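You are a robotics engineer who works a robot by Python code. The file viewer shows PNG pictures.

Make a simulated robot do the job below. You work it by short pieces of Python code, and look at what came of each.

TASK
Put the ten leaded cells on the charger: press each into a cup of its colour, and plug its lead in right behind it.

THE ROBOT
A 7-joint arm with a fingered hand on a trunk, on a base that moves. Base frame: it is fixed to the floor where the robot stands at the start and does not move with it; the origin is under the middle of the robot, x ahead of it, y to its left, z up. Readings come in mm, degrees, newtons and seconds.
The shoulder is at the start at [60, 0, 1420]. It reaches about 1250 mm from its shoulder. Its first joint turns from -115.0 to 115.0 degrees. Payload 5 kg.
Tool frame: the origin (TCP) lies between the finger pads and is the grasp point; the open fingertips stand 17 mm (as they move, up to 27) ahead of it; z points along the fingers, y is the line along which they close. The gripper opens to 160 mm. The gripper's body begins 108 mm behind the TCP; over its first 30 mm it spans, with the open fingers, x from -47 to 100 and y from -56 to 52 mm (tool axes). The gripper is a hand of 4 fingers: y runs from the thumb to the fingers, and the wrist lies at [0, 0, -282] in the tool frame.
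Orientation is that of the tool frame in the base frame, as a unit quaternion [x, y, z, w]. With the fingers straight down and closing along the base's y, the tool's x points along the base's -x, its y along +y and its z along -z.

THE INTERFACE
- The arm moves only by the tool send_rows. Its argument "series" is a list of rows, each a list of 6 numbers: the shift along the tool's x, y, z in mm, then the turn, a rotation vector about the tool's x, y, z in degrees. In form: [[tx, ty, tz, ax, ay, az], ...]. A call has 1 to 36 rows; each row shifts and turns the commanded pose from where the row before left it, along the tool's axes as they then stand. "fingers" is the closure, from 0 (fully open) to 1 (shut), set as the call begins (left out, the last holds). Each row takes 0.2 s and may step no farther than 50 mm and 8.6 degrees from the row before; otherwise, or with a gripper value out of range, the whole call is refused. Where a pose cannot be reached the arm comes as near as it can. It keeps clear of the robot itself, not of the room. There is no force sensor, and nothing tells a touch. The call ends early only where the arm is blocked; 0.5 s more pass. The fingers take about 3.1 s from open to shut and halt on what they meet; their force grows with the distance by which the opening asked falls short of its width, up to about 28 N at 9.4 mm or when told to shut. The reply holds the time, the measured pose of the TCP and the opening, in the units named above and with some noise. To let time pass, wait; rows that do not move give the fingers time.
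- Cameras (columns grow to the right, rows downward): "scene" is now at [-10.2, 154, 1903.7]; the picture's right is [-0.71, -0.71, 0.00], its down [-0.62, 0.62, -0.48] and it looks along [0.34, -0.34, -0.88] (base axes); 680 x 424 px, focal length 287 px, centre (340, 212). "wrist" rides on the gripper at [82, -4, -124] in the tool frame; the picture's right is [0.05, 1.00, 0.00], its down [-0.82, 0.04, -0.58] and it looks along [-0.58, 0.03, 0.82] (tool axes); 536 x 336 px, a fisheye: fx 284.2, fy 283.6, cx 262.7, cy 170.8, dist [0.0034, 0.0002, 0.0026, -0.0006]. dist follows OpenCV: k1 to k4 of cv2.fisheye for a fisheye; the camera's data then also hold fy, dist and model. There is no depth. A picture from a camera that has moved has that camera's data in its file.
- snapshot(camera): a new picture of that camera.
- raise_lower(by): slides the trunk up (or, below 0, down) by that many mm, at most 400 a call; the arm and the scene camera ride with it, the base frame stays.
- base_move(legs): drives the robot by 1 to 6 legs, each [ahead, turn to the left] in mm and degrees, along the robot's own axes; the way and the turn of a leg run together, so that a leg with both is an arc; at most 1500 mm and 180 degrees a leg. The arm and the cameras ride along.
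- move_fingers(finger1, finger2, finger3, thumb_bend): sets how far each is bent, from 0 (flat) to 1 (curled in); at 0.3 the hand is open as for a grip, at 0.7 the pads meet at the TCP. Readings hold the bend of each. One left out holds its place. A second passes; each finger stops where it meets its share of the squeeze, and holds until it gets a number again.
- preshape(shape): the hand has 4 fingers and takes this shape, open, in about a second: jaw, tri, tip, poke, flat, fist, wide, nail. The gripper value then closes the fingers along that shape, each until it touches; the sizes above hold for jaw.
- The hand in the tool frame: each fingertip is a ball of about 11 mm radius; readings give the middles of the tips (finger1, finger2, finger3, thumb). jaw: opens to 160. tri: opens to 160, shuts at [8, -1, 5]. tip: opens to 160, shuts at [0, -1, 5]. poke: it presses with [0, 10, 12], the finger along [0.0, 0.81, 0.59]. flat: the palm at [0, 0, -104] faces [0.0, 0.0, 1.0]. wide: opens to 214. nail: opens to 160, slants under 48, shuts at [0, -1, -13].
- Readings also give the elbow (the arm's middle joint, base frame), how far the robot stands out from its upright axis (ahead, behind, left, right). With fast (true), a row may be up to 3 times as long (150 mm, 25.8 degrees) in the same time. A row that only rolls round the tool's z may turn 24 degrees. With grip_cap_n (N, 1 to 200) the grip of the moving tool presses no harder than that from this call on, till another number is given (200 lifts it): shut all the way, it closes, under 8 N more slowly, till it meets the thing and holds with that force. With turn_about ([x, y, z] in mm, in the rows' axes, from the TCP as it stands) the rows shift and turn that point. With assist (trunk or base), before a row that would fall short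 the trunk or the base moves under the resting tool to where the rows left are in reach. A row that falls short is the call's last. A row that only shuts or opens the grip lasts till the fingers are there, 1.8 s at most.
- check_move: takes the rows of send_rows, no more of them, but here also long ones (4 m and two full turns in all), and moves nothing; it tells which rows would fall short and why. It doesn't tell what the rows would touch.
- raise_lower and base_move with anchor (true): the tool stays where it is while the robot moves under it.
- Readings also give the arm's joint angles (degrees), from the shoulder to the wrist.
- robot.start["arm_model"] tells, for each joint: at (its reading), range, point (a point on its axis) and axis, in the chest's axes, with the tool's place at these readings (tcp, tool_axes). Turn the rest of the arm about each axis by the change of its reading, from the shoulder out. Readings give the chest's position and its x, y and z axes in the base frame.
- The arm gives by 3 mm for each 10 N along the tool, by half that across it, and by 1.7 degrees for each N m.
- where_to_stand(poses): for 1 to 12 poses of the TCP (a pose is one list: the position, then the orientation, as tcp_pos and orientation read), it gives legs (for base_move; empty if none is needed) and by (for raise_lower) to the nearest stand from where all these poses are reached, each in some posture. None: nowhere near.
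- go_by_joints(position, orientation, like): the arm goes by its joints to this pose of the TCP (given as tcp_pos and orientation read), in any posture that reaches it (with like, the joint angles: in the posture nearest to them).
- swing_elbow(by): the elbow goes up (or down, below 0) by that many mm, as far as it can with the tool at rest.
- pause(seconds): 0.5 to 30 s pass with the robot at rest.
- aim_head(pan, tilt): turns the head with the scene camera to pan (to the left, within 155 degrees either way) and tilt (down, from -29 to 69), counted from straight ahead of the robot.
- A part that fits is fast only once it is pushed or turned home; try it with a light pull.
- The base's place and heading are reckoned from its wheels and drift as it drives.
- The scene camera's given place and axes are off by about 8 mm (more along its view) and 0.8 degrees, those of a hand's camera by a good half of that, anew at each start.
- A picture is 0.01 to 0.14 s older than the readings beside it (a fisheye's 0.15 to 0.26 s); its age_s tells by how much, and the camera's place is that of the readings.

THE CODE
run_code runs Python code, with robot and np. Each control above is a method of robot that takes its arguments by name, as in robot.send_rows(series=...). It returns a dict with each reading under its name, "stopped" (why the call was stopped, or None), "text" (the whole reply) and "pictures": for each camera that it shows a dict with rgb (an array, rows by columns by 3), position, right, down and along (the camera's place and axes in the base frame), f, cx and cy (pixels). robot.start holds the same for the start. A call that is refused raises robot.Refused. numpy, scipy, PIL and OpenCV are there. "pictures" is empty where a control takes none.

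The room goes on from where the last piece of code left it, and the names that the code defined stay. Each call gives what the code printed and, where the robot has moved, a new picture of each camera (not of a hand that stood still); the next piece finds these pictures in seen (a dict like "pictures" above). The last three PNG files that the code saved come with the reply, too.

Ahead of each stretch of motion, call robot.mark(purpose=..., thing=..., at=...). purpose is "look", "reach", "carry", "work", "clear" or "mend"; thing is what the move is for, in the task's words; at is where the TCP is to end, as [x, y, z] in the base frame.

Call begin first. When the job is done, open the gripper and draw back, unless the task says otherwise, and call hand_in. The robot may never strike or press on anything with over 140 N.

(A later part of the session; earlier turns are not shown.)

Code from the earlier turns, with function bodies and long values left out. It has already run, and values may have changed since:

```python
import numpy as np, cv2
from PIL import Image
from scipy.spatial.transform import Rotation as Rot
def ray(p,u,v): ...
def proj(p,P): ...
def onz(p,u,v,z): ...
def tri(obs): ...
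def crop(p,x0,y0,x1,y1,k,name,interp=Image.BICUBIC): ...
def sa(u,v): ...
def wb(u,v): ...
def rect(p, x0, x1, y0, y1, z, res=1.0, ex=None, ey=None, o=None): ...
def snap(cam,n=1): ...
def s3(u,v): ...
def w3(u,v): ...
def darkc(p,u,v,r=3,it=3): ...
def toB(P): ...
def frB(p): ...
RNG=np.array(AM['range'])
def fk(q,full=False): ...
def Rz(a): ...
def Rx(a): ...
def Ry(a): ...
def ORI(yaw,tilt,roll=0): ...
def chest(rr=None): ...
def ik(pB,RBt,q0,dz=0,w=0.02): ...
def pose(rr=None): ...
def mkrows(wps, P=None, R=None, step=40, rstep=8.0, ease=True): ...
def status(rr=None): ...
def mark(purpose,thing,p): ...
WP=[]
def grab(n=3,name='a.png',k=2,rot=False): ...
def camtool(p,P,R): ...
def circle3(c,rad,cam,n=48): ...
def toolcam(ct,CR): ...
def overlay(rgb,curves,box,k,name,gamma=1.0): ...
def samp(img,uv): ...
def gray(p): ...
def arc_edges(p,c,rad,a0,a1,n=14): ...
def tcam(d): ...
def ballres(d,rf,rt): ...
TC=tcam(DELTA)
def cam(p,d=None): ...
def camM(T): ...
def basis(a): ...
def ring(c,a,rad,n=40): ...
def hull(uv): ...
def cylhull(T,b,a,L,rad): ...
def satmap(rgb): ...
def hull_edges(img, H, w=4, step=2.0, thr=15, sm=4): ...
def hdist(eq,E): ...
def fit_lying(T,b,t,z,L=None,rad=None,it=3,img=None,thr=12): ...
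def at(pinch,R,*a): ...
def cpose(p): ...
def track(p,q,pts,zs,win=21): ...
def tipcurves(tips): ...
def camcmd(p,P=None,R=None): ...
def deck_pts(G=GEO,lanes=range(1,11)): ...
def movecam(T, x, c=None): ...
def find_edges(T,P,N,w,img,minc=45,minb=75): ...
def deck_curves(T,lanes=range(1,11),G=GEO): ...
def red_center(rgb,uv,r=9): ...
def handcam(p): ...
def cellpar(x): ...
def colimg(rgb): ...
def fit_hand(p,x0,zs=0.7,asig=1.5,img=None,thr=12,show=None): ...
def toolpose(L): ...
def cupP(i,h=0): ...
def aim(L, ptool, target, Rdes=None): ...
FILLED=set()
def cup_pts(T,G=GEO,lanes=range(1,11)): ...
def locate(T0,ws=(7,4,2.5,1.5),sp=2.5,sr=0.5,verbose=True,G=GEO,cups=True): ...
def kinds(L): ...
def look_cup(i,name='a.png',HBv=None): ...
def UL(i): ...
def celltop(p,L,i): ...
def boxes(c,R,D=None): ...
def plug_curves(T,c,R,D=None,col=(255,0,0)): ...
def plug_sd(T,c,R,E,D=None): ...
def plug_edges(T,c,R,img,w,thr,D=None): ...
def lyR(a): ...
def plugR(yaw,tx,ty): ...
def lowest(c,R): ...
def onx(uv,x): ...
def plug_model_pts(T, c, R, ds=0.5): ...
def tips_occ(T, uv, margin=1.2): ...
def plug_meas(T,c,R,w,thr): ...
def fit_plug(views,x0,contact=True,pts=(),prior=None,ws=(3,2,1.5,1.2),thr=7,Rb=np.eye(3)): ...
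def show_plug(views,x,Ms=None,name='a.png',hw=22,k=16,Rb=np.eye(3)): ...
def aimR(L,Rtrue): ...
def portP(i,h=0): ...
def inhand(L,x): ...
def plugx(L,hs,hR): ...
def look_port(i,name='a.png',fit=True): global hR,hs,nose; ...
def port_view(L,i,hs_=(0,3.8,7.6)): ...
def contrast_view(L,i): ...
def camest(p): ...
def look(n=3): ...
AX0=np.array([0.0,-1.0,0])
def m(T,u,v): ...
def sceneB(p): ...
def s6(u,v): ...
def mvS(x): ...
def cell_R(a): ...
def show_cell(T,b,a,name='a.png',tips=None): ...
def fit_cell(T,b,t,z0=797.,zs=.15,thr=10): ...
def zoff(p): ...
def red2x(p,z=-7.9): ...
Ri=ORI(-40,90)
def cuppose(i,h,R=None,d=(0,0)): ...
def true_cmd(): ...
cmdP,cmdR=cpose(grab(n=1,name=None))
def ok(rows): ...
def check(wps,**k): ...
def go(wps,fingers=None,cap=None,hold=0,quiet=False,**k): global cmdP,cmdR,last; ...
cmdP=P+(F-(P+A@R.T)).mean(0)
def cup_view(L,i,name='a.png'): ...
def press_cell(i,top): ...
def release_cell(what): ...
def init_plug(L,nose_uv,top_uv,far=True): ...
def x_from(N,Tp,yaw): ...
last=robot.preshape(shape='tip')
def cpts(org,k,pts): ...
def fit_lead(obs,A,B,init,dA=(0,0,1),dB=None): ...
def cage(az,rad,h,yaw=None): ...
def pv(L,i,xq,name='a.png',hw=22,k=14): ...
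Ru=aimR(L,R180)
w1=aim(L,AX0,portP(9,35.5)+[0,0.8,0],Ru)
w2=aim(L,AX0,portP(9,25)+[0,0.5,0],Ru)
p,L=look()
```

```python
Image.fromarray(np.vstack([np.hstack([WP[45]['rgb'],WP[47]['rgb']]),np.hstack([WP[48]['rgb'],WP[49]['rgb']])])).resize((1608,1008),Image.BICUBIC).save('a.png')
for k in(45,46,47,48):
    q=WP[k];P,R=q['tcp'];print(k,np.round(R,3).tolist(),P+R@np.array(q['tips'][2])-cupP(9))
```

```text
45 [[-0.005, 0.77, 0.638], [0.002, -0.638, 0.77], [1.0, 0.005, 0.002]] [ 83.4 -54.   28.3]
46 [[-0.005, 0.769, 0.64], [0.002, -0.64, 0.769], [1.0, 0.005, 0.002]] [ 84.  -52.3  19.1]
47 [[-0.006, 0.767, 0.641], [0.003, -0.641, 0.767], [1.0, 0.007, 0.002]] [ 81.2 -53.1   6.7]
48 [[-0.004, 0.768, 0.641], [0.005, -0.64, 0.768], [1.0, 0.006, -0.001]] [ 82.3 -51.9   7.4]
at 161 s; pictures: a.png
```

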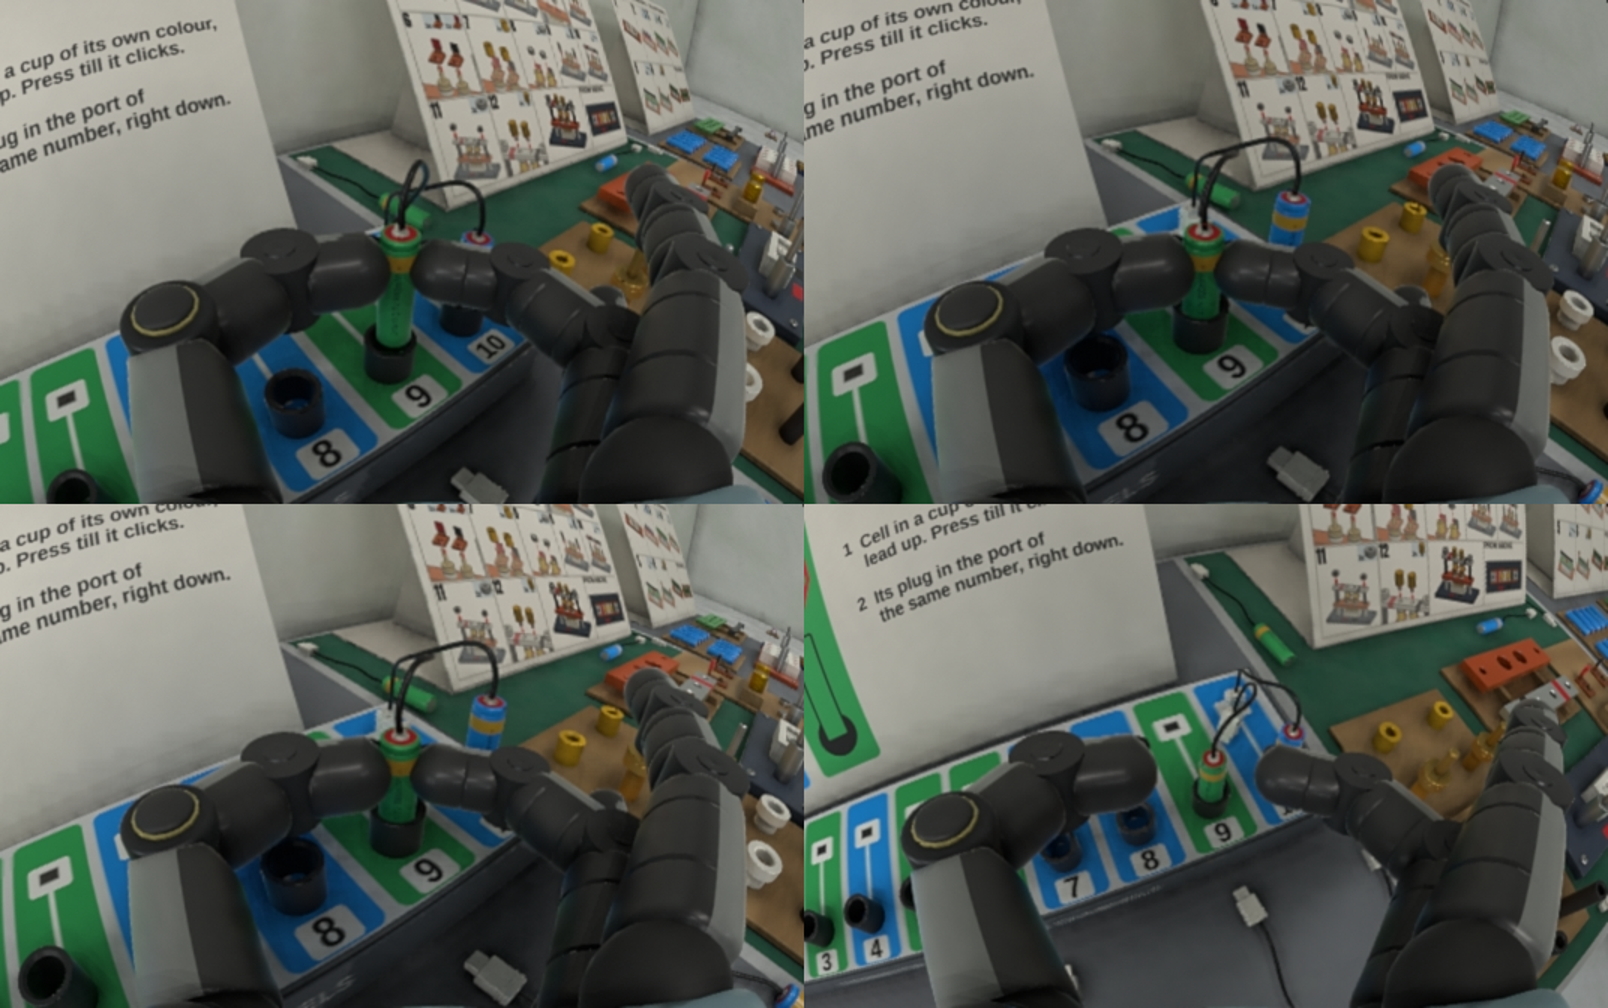

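```python
print(RNG, last["joints allow a turn about the tool's z of"], last['joint angles'])
q0=np.array(last['joint angles'])
bX=np.array([260,114,804.]);tX=np.array([308,111,804.]);aX=(tX-bX)/np.linalg.norm(tX-bX)
RcX=cell_R(aX);pX=bX+38*aX;pX[2]=822
w=[(cmdP+[0,0,70],cmdR,25),(np.array([400,230,985.]),ORI(205,0)),(pX+[20,20,90],ORI(255,0)),(pX,RcX,25)]
check(w)
w2=[(cmdP+[0,0,70],cmdR,25),(np.array([400,230,985.]),ORI(100,0)),(pX+[40,40,130],ORI(0,0)),(pX+[0,0,50],ORI(-80,0)),(pX,RcX,25)]
check(w2)
def simq(wps,q=None,n=8):
    q=np.array(last['joint angles']) if q is None else q;P,R=cmdP,cmdR
    for w_ in wps:
        rv=Rot.from_matrix(R.T@w_[1]).as_rotvec()
        for t in np.linspace(0,1,n+1)[1:]:
            q,e=ik(P+(w_[0]-P)*t,R@Rot.from_rotvec(rv*t).as_matrix(),q)
        P,R=w_[0],w_[1];print(np.round(q).tolist(),round(e,1))
    return q
simq(w);simq(w2);
```

```text
[[-112.  112.]
 [ -18.  155.]
 [-147.  147.]
 [   2.  147.]
 [-164.  164.]
 [-115.  115.]
 [-172.  172.]] [300.0, -160.0] [-5.0, 66.4, 15.3, 102.5, -50.9, 18.7, -30.7]
16 every row is in reach
38 every row is in reach
[-2.0, 59.0, 19.0, 107.0, -49.0, 23.0, -33.0] 0.0
[-6.0, 53.0, 22.0, 117.0, -57.0, 21.0, -41.0] 0.0
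[-22.0, 59.0, 17.0, 120.0, -83.0, 15.0, -52.0] 0.0
[-26.0, 70.0, 16.0, 114.0, -103.0, 15.0, -43.0] 0.0
[-2.0, 59.0, 19.0, 107.0, -49.0, 23.0, -33.0] 0.0
[-21.0, 50.0, 4.0, 117.0, -13.0, 13.0, 26.0] 0.0
[-40.0, 53.0, -6.0, 121.0, 38.0, 7.0, 87.0] 0.0
[-41.0, 62.0, -0.0, 118.0, 80.0, 0.0, 130.0] 0.0
[-31.0, 69.0, 11.0, 114.0, 75.0, -10.0, 142.0] 0.0
at 161 s; pictures: scene, wrist
```

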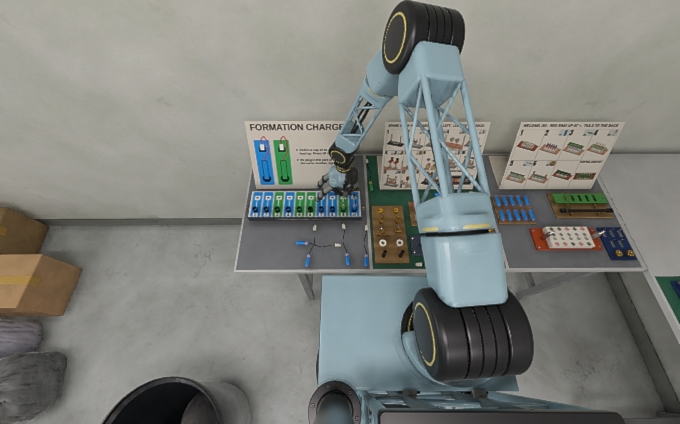

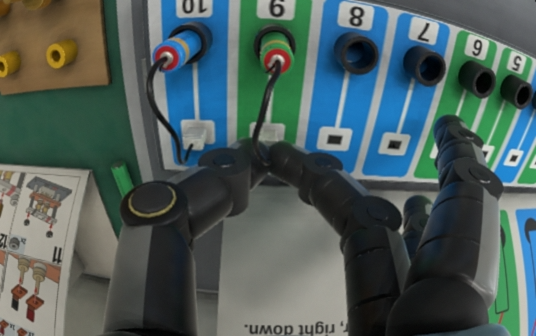

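```python
def simq(wps,q=None,n=10,P=None,R=None,pr=True):
    q=np.array(last['joint angles']) if q is None else q;P=cmdP if P is None else P;R=cmdR if R is None else R
    worst=0
    for w_ in wps:
        rv=Rot.from_matrix(R.T@w_[1]).as_rotvec();em=0
        for t in np.linspace(0,1,n+1)[1:]:
            q,e=ik(P+(w_[0]-P)*t,R@Rot.from_rotvec(rv*t).as_matrix(),q);em=max(em,e)
        P,R=w_[0],w_[1];worst=max(worst,em)
        if pr: print(np.round(q).tolist(),round(em,1))
    return q
def carry(i,p0,yaw0):
    c=cuppose(i,60)[0]
    return [(p0+[5,5,90],ORI(yaw0*0.85,0,-8)),(p0*.6+c*.4+[0,0,130],ORI(yaw0*0.4,15,-35)),(p0*.25+c*.75+[0,0,75],ORI(-3,50,-46)),(c+[0,-5,22],ORI(0,78,-43)),(c,Ri)]
for ww in(w,w2):
    q=simq(ww,pr=False);print('--');cw=carry(8,np.array([297,112,797.]),-93)
    q=simq(cw,q,P=pX,R=RcX)
    print('to plug');simq([(cw[-1][0]+[-20,-30,40],ORI(-25,68)),(portP(8,110)+[-10,-30,0],ORI(60,20)),(portP(8,90),ORI(130,0)),(portP(8,45),ORI(195,0))],q,P=cw[-1][0],R=Ri)
    print('to plug other way');simq([(cw[-1][0]+[-20,-30,40],ORI(-45,68)),(portP(8,110)+[-10,-30,0],ORI(-90,20)),(portP(8,90),ORI(-140,0)),(portP(8,45),ORI(195,0))],q,P=cw[-1][0],R=Ri)
print([x[0] for x in cw])
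```

```text
--
[-11.0, 68.0, 30.0, 114.0, -70.0, 28.0, -97.0] 0.0
[-15.0, 70.0, 38.0, 97.0, -56.0, 75.0, -144.0] 0.0
[-35.0, 72.0, 20.0, 105.0, -83.0, 83.0, -123.0] 0.0
[-43.0, 81.0, 10.0, 103.0, -93.0, 91.0, -95.0] 0.0
[-46.0, 88.0, 6.0, 97.0, -94.0, 97.0, -85.0] 0.0
to plug
[-42.0, 72.0, 10.0, 121.0, -112.0, 82.0, -81.0] 0.0
[2.0, 59.0, 21.0, 118.0, -164.0, 8.0, -160.0] 0.0
[-54.0, 66.0, -26.0, 106.0, -164.0, -12.0, -172.0] 108.2
[-35.0, 155.0, -147.0, 92.0, -164.0, 115.0, -95.0] 199.5
to plug other way
[-39.0, 73.0, 16.0, 110.0, -93.0, 84.0, -88.0] 0.0
[-5.0, 67.0, 35.0, 101.0, -70.0, 55.0, -97.0] 0.0
[3.0, 66.0, 32.0, 104.0, -66.0, 31.0, -58.0] 0.0
[-2.0, 68.0, 25.0, 101.0, -63.0, 26.0, -34.0] 0.0
--
[-54.0, 63.0, -18.0, 114.0, 62.0, 23.0, 151.0] 0.0
[-71.0, 71.0, -39.0, 97.0, 23.0, 57.0, 156.0] 0.0
[-97.0, 93.0, -53.0, 105.0, 13.0, 37.0, 172.0] 0.0
[-112.0, 124.0, -68.0, 103.0, 45.0, 43.0, 172.0] 17.5
[-112.0, 155.0, -96.0, 91.0, 69.0, 76.0, 172.0] 45.2
to plug
[-112.0, 155.0, -103.0, 112.0, 103.0, 83.0, 137.0] 71.6
[-80.0, 131.0, -90.0, 118.0, 149.0, 108.0, 3.0] 73.6
[-69.0, 141.0, -113.0, 104.0, 140.0, 115.0, -53.0] 0.0
[-65.0, 149.0, -121.0, 101.0, 151.0, 115.0, -109.0] 0.0
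to plug other way
[-112.0, 155.0, -104.0, 105.0, 91.0, 87.0, 155.0] 42.7
[-82.0, 127.0, -99.0, 101.0, 106.0, 99.0, 163.0] 10.1
[-46.0, 65.0, -31.0, 110.0, 90.0, 28.0, 172.0] 29.5
[-4.0, 68.0, 22.0, 101.0, 121.0, -24.0, 144.0] 33.5
[array([302., 117., 887.]), array([341.7, 168.3, 981.4]), array([380.8, 217.6, 974. ]), array([408.7, 247.7, 955. ]), array([408.7, 252.7, 933. ])]
at 161 s; pictures: none, as the robot has not moved
```

```python
pe=np.array([350,165,935.])
mark('clear','plug of the green cell in cup 9',pe)
go([],fingers=0.84,cap=200,hold=2,quiet=True)
go([(cmdP+[-2,0,30],cmdR,15),(cmdP+[-6,-5,78],cmdR,25),(np.array([405,245,965.]),ORI(205,0)),(pe,ORI(245,0))])
mark('reach','blue cell',pX)
last=robot.preshape(shape='nail')
go([(pX+[8,10,45],ORI(262,0)),(pX,RcX,20)],fingers=0.85,hold=1)
p=grab(name=None);T=camcmd(p);zo=zoff(p);print(zo,p['tips'])
b,a,zs=fit_cell(T,bX,tX,797-zo);show_cell(T,b,a,'a.png',p['tips'])
```

```text
t 165.2 stop None tcp [350.9 164.6 932.2] err [ 0.9 -0.4 -2.8] rerr [ 0.1 -0.4  0.2] w 26.8 q [-14.1, 58.0, 20.6, 119.5, -76.8, 18.1, -54.9]
t 167.8 stop None tcp [298.5 108.3 820.9] err [ 0.6 -3.3 -1.1] rerr [-0.3 -0.3  0. ] w 81.2 q [-25.8, 70.3, 15.6, 113.9, -101.7, 15.0, -44.1]
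pic 65
-1.509670004700638 [[29.5, 124.4, -14.7], [0.2, 40.8, -0.3], [-29.9, 123.0, -13.3], [0.2, -59.6, 4.2]]
cell bottom [252.2 117.2 805.5] dir -3.3 surface 798.5 n 124 med 0.22
at 169 s; pictures: scene, wrist, a.png
```

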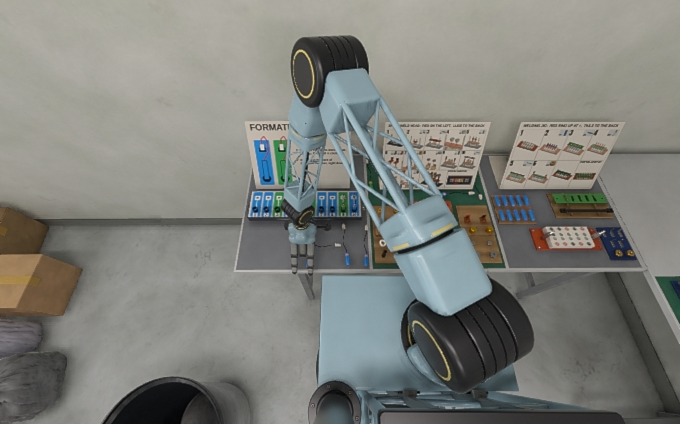

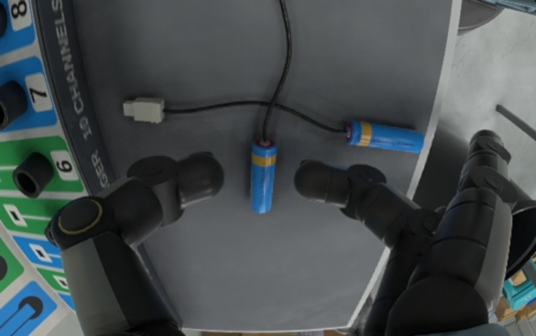

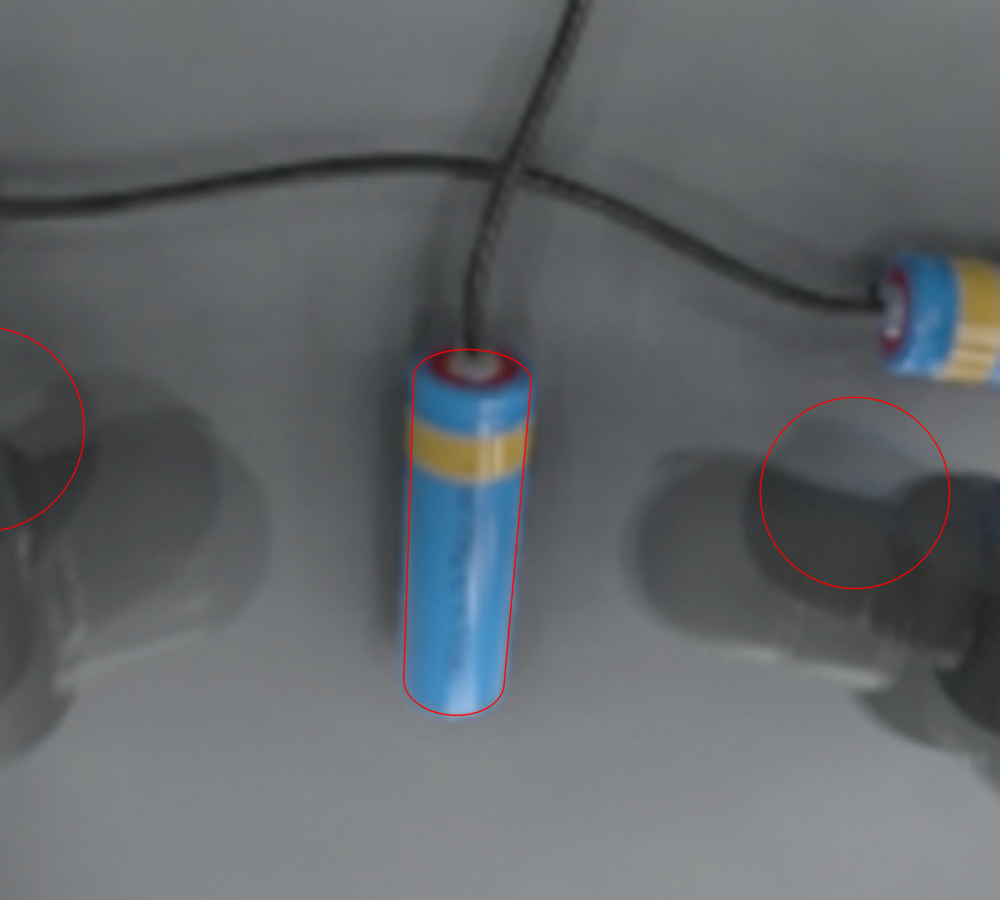

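```python
def pick_cell(b,a,zo,what,xoff=39.6):
    Rc=cell_R(a);pk=b+xoff*a+1.2*Rc[:,1];pk[2]=796.6-zo
    mark('reach',what,pk)
    go([(pk+[0,0,9],Rc,10),(pk,Rc,4.5)],hold=1)
    go([],fingers=1.0,cap=5,hold=6)
    print(last['fingertips'])
    return pk,Rc
pk,Rc=pick_cell(b,a,zo,'blue cell')
mark('carry','blue cell',cuppose(8,0)[0])
go([(pk+[0,0,16],Rc,6)],quiet=True)
go([(pk+[2,2,42],Rc,13)],fingers=1.0,cap=18,hold=1)
p=grab(name=None);print(p['tips']);X=red2x(p);print(X)
xh=np.r_[X,0,0];overlay(p['rgb'],[cylhull(TC,*cellpar(xh))[0]]+tipcurves(p['tips']),(190,90,350,250),6,'a.png',0.7);
```

```text
t 170.2 stop None tcp [293.2 110.8 798.3] err [ 1.5 -2.9  0.2] rerr [ 0.2 -0.1  0.2] w 24.6 q [-26.0, 73.0, 15.8, 111.4, -104.2, 15.8, -42.5]
t 171.9 stop None tcp [292.4 108.6 798.2] err [ 0.7 -5.1  0.1] rerr [-0.8  0.1  0.1] w 10.0 q [-26.3, 72.9, 15.3, 111.3, -102.0, 14.4, -44.5]
[[30.0, 116.9, -8.6], [0.7, 14.0, -11.9], [-29.5, 117.1, -7.9], [0.1, -18.7, -13.8]]
t 174.4 stop None tcp [295.8 114.7 838.4] err [ 2.1 -1.  -1.7] rerr [ 0.1 -0.1  0.2] w 6.8 q [-26.8, 68.0, 14.8, 114.6, -97.7, 13.8, -47.6]
pic 66
[[30.0, 94.9, 4.3], [-0.2, 13.7, -12.2], [-30.3, 106.4, -0.3], [0.0, -15.9, -14.2]]
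[11.  -2.4 -7.9]
at 174 s; pictures: scene, wrist, a.png
```

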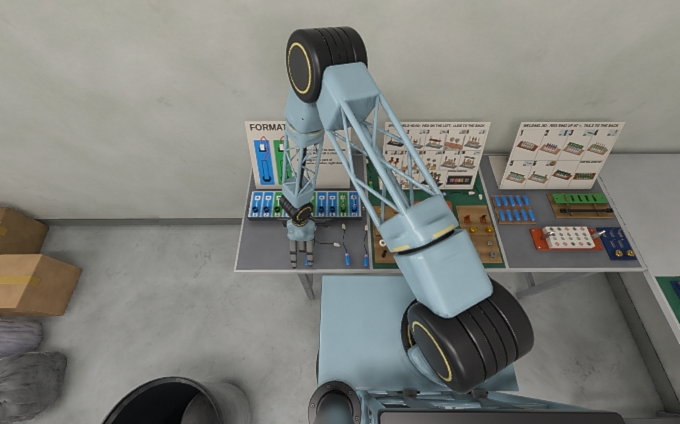

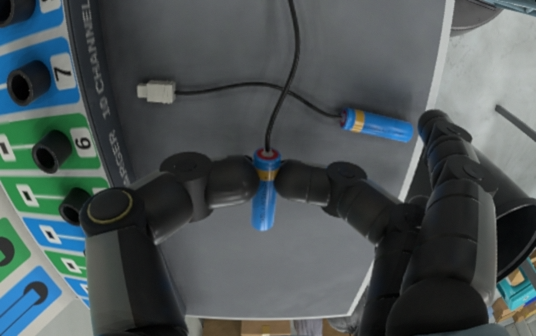

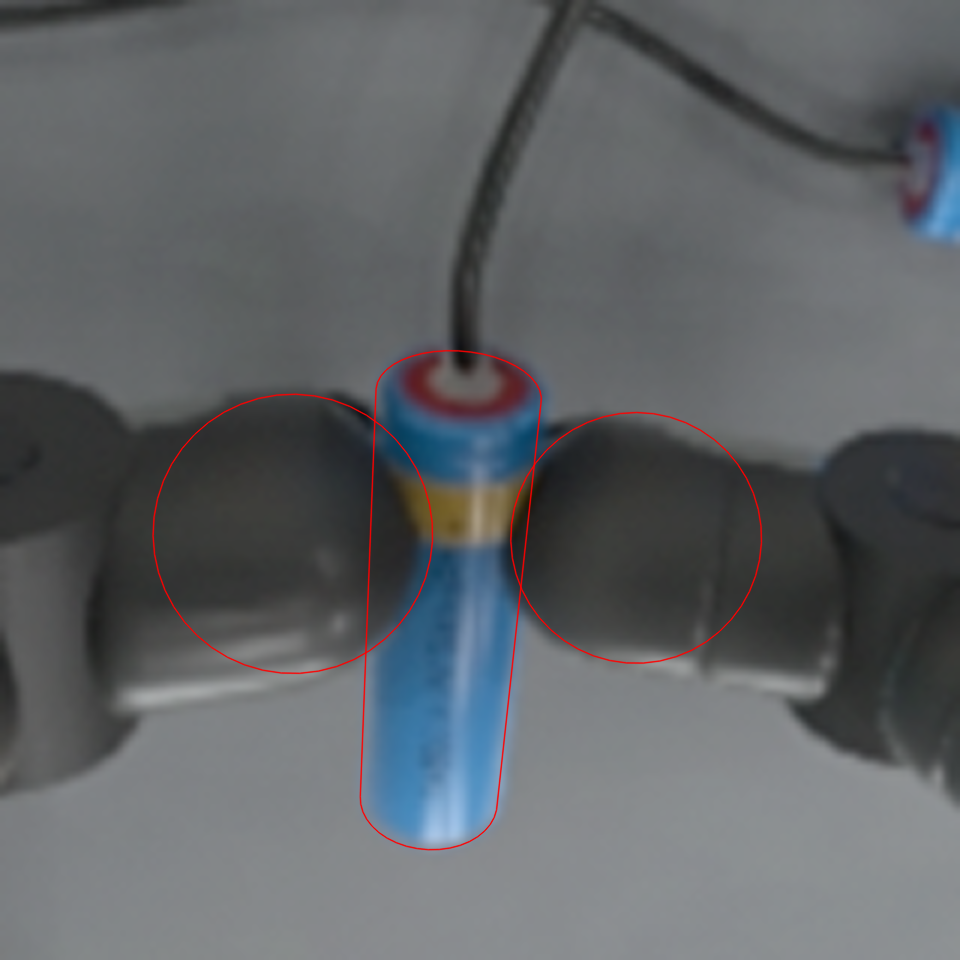

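```python
xh,E=fit_hand(p,np.r_[X,0,0]);HB=cellpar(xh)[0]
cw=carry(8,pk,-93);check(cw)
mark('carry','blue cell',cuppose(8,0)[0])
go(cw,hold=3)
p,L=look();a1=cup_view(L,8,None)
overlay(p['rgb'],[],(170,70,370,290),4,'a.png',0.7)
ps=snap('scene',3);crop(ps,305,170,375,230,13,'b.png')
```

```text
hand fit top [9.26, -1.8, -5.4] ang [0.18, -0.04] bottom [-39.74, -1.96, -5.37] n 95 med 0.16
19 every row is in reach
t 179.2 stop None tcp [405.8 248.5 933.4] err [-1.2 -1.6 -0.9] rerr [ 0.  -0.   0.4] w 6.6 q [-47.9, 87.9, 4.8, 97.6, -92.9, 95.1, -84.8]
pic 67
locate n 411 inl 392 med 0.20 x [0.22, 0.14, 1.54, -0.02, 0.37, 0.27]
bottom rel cup [-0.4 -1.8 59.7] axis [0.007, 0.0, 1.0] tips [-0.2, 13.7, -12.2] [0.0, -15.9, -14.2]
at 179 s; pictures: scene, wrist, a.png, b.png
```

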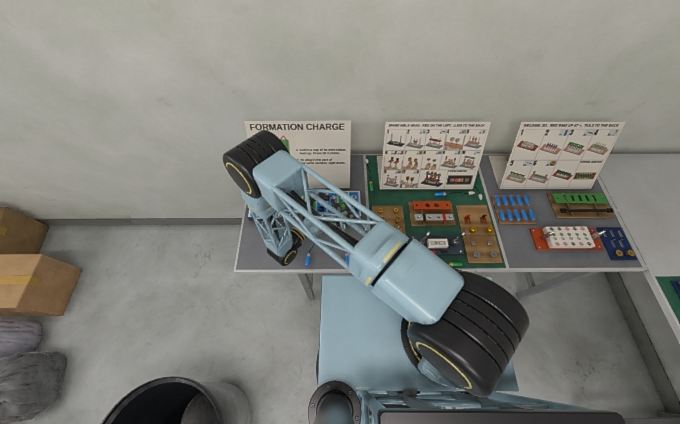

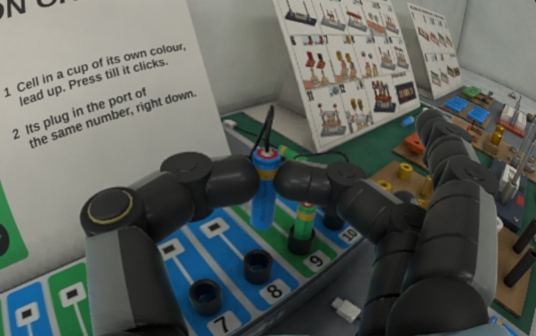

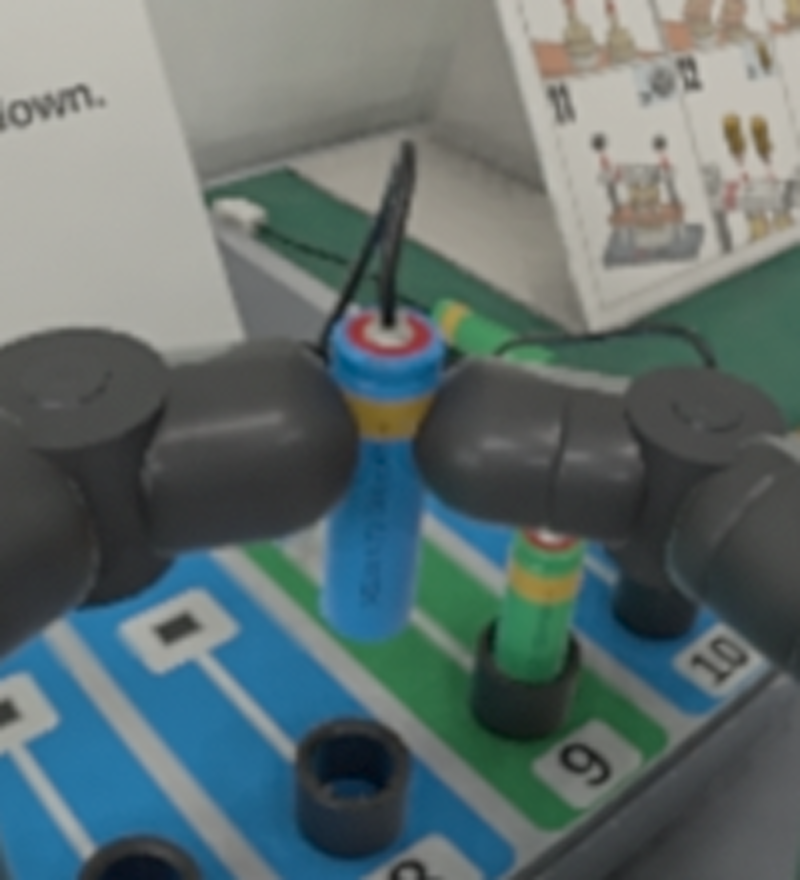

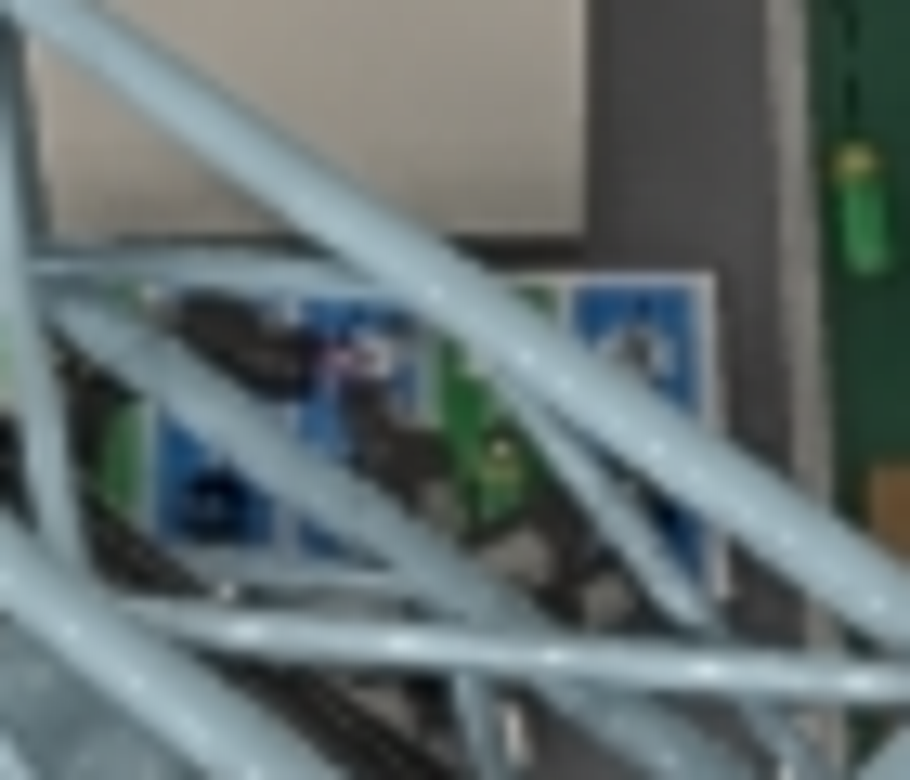

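```python
def sethand(p,z=-8.2):
    global xh,HB
    X=red2x(p,z);xh=np.r_[X+[0,0.5,0],0,0];HB=xh[:3]-[48.6,0,0];print('HB',HB)
sethand(p)
w=aim(L,HB,cupP(8,20),Ri)
go([w+(14,)],hold=2)
p,L=look();cup_view(L,8);
```

```text
HB [-36.9  -1.8  -8.2]
t 180.6 stop None tcp [408.  252.6 890.5] err [-1.1 -1.7 -1.3] rerr [ 0.  -0.2  0.4] w 6.6 q [-48.3, 92.7, 3.9, 92.1, -93.0, 94.2, -85.4]
pic 68
locate n 248 inl 234 med 0.20 x [-0.69, 0.01, 1.65, 0.11, 0.29, 0.28]
bottom rel cup [-0.4 -0.  20.3] axis [0.005, -0.002, 1.0] tips [-0.2, 13.7, -12.2] [0.0, -15.9, -14.2]
at 181 s; pictures: scene, wrist, a.png
```

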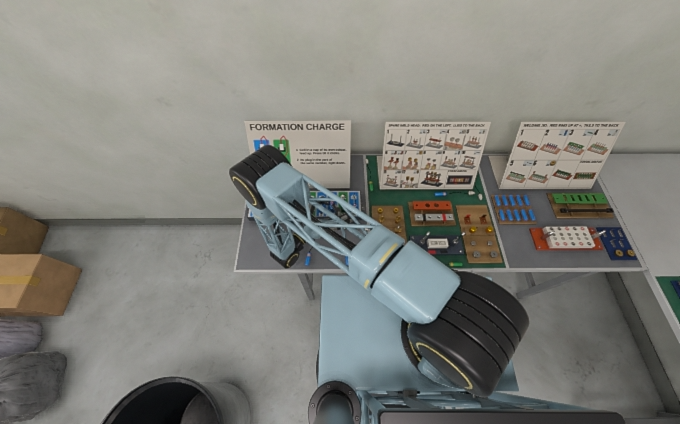

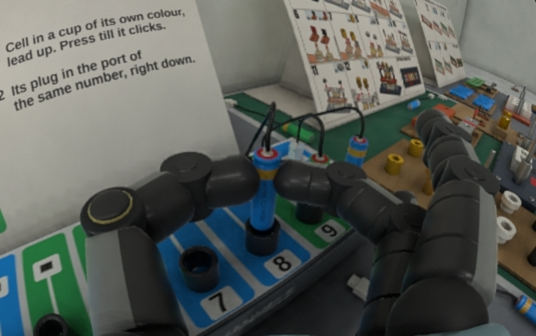

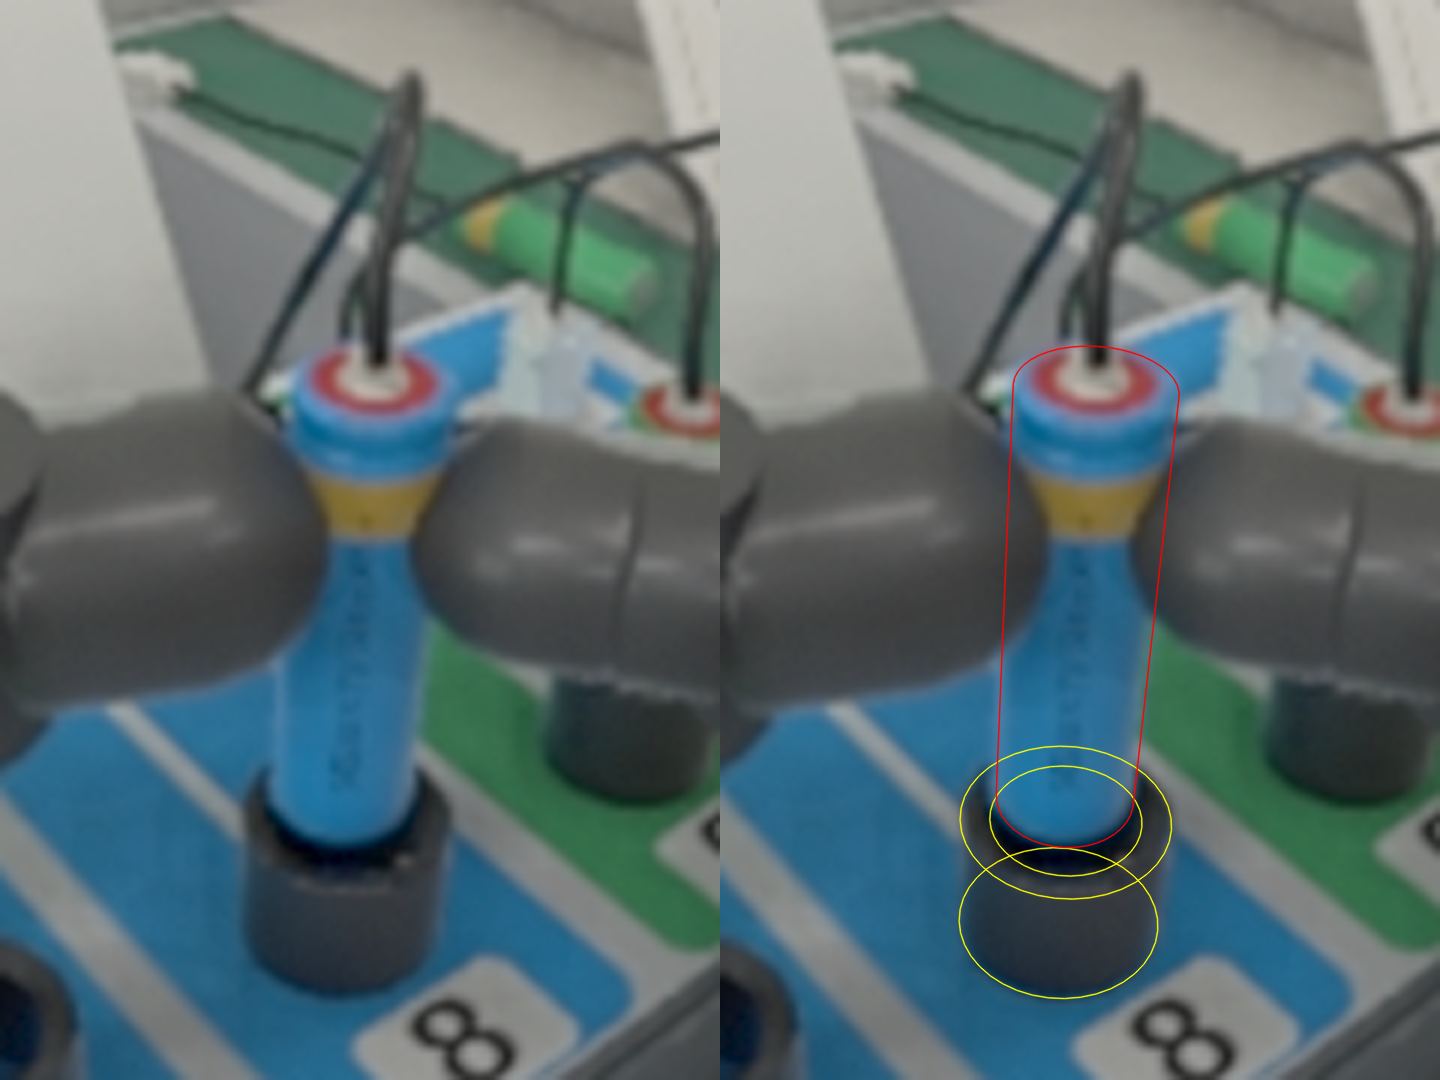

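```python
w=aim(L,HB,cupP(8,18.5),Ri);w2=aim(L,HB,cupP(8,11),Ri)
go([w+(2,),w2+(3,)],hold=1)
p,L=look();t=celltop(p,L,8);cup_view(L,8);
```

```text
t 181.7 stop None tcp [408.6 252.7 882.7] err [-0.8 -1.6  0.2] rerr [-0.1 -0.1  0.3] w 6.6 q [-47.9, 93.6, 4.3, 91.2, -93.5, 94.5, -85.6]
pic 69
locate n 251 inl 224 med 0.23 x [-0.3, -1.25, 2.37, -0.01, 0.28, 0.33]
red [266.6 153.3] top rel cup [ 0.3 -0.3 61.9]
bottom rel cup [ 0.3 -0.5 12.8] axis [0.005, 0.0, 1.0] tips [-0.2, 13.7, -12.2] [0.0, -15.9, -14.2]
at 182 s; pictures: scene, wrist, a.png
```

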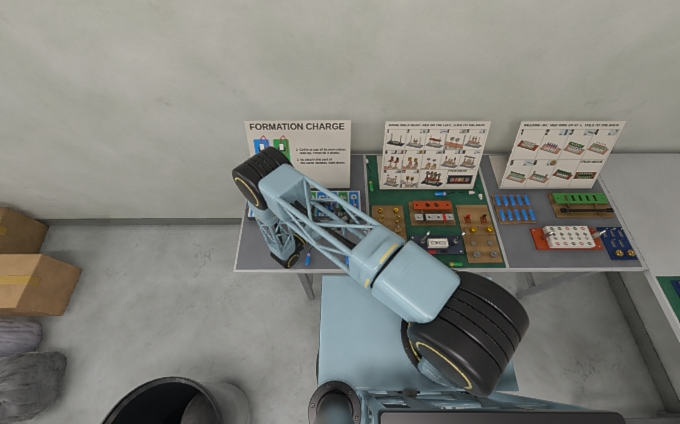

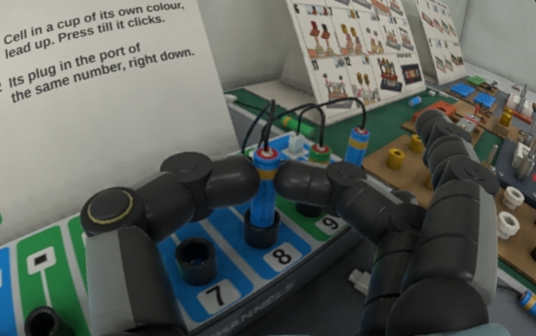

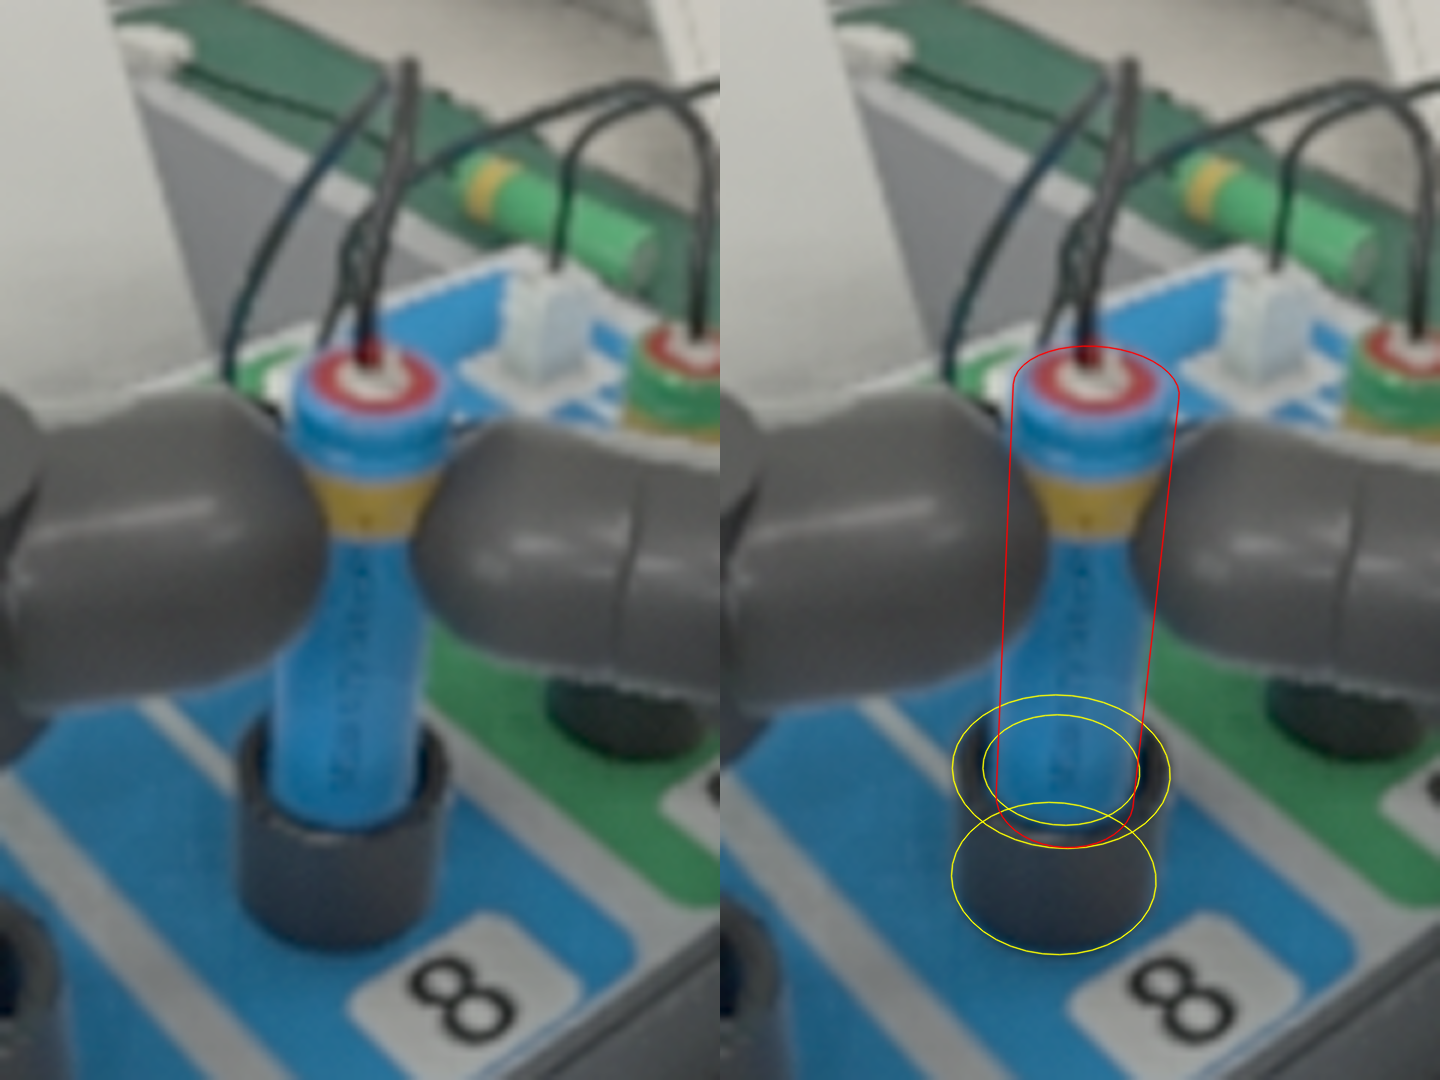

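```python
mark('work','blue cell',cmdP+[0,0,-13])
p,L=press_cell(8,t[2])
```

```text
t 183.3 stop None tcp [409.6 253.1 869.2] err [ 0.2 -1.2  3. ] rerr [0.1 0.1 0.3] w 6.2 q [-48.1, 95.2, 4.0, 89.3, -93.4, 94.2, -85.7]
pic 70
locate n 253 inl 231 med 0.20 x [-0.16, -1.05, 1.1, 0.14, 0.43, 0.34]
red [267.3 150.8] top rel cup [ 0.6 -0.5 48.6]
bottom rel cup [ 0.4 -0.3 -2.2] axis [0.007, -0.002, 1.0] tips [-0.8, 11.8, -13.6] [0.0, -15.9, -14.2]
t 184.2 stop None tcp [410.6 252.3 869.9] err [ 1.2 -2.  -1.1] rerr [-0.1 -0.   0.5] w 6.3 q [-48.2, 95.0, 4.0, 89.6, -93.2, 94.2, -85.7]
pic 71
locate n 254 inl 229 med 0.22 x [-1.19, -0.24, 1.48, -0.1, 0.44, 0.32]
red [266.8 151.5] top rel cup [ 0.4 -0.4 48.9]
bottom rel cup [ 0.5 -0.5 -1.5] axis [0.008, 0.002, 1.0] tips [-0.8, 11.8, -13.6] [0.0, -15.9, -14.2]
hand rose 0.7
at 184 s; pictures: scene, wrist, a.png
```

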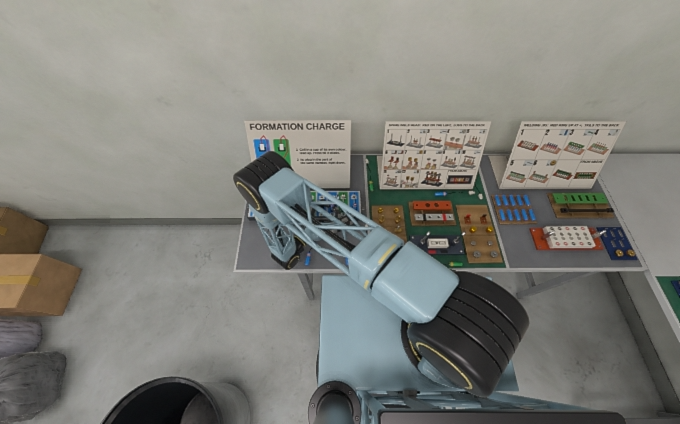

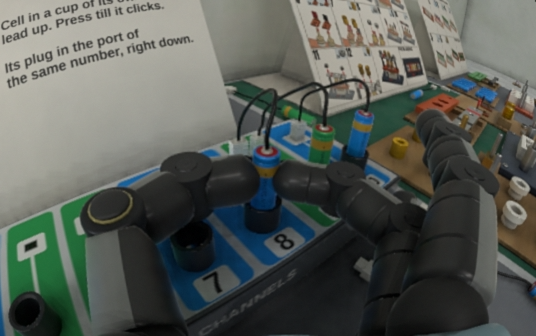

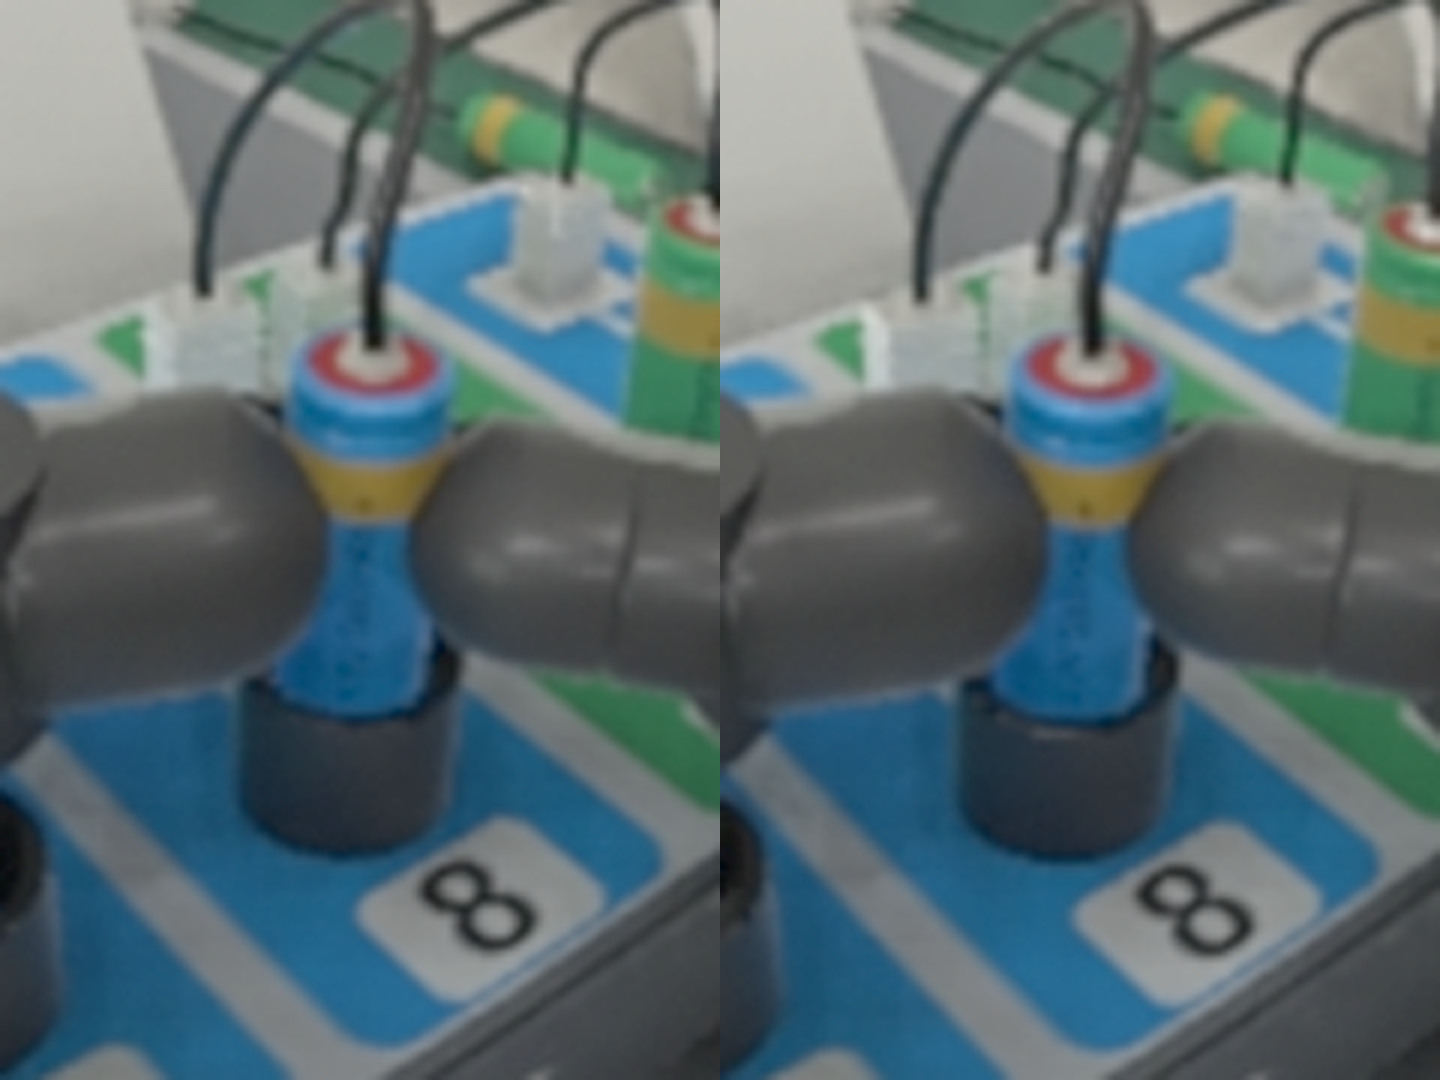

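```python
go([(cmdP+[0,0,1.2],cmdR,2)],hold=1)
p,L=look();t=celltop(p,L,8);print(toolpose(L)[0]-cupP(8));LA=L
```

```text
t 184.7 stop None tcp [408.8 253.7 869.4] err [-0.6 -0.6 -2.8] rerr [-0.2 -0.1  0.3] w 6.3 q [-48.2, 94.9, 3.9, 89.6, -93.2, 94.1, -85.7]
pic 72
locate n 260 inl 231 med 0.22 x [0.25, -1.14, 0.78, 0.03, 0.33, 0.31]
red [267.1 151.3] top rel cup [ 0.6 -0.6 49.1]
[ 7.5  4.6 35.5]
at 185 s; pictures: scene, wrist
```

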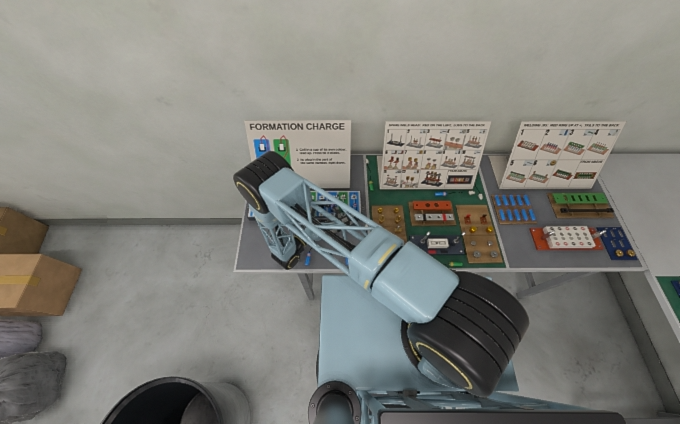

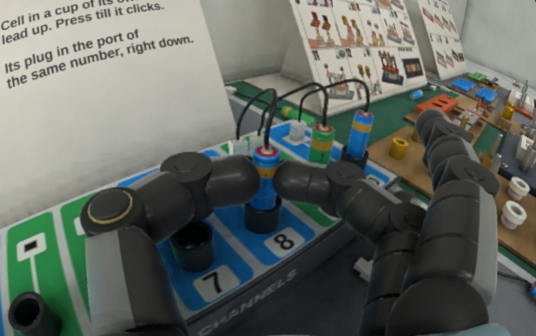

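```python
FILLED.add(8)
def release_cell(what,dz=-1.5):
    p0=cmdP+[0,0,dz];z=cmdR[:,2].copy()
    pe=p0-38*z+[0,0,64];Re=ORI(-50,66)
    mark('clear',what,pe)
    go([(p0,cmdR)],fingers=0.8,cap=200,hold=3,quiet=True)
    go([(p0-22*z+[0,0,10],cmdR,12),(pe,Re,15)],hold=1)
    p,L=look(4);u,v=proj(L,portP(min(FILLED),15)+[10,-20,0]).astype(int)
    crop(p,u-55,v-60,u+55,v+50,10,'a.png',Image.LANCZOS);print('crop origin',u-55,v-60,'k 10')
    return p,L
p,L=release_cell('blue cell');LB=L
```

```text
t 188.2 stop None tcp [385.5 223.6 932.2] err [ 0.5 -1.5 -2.5] rerr [-0.  -0.1  0.3] w 32.4 q [-39.0, 76.2, 15.4, 104.1, -88.7, 81.1, -89.9]
pic 73
locate n 489 inl 462 med 0.19 x [-0.45, 0.59, 1.4, -0.29, 0.16, 0.15]
crop origin 173 93 k 10
at 188 s; pictures: scene, wrist, a.png
```

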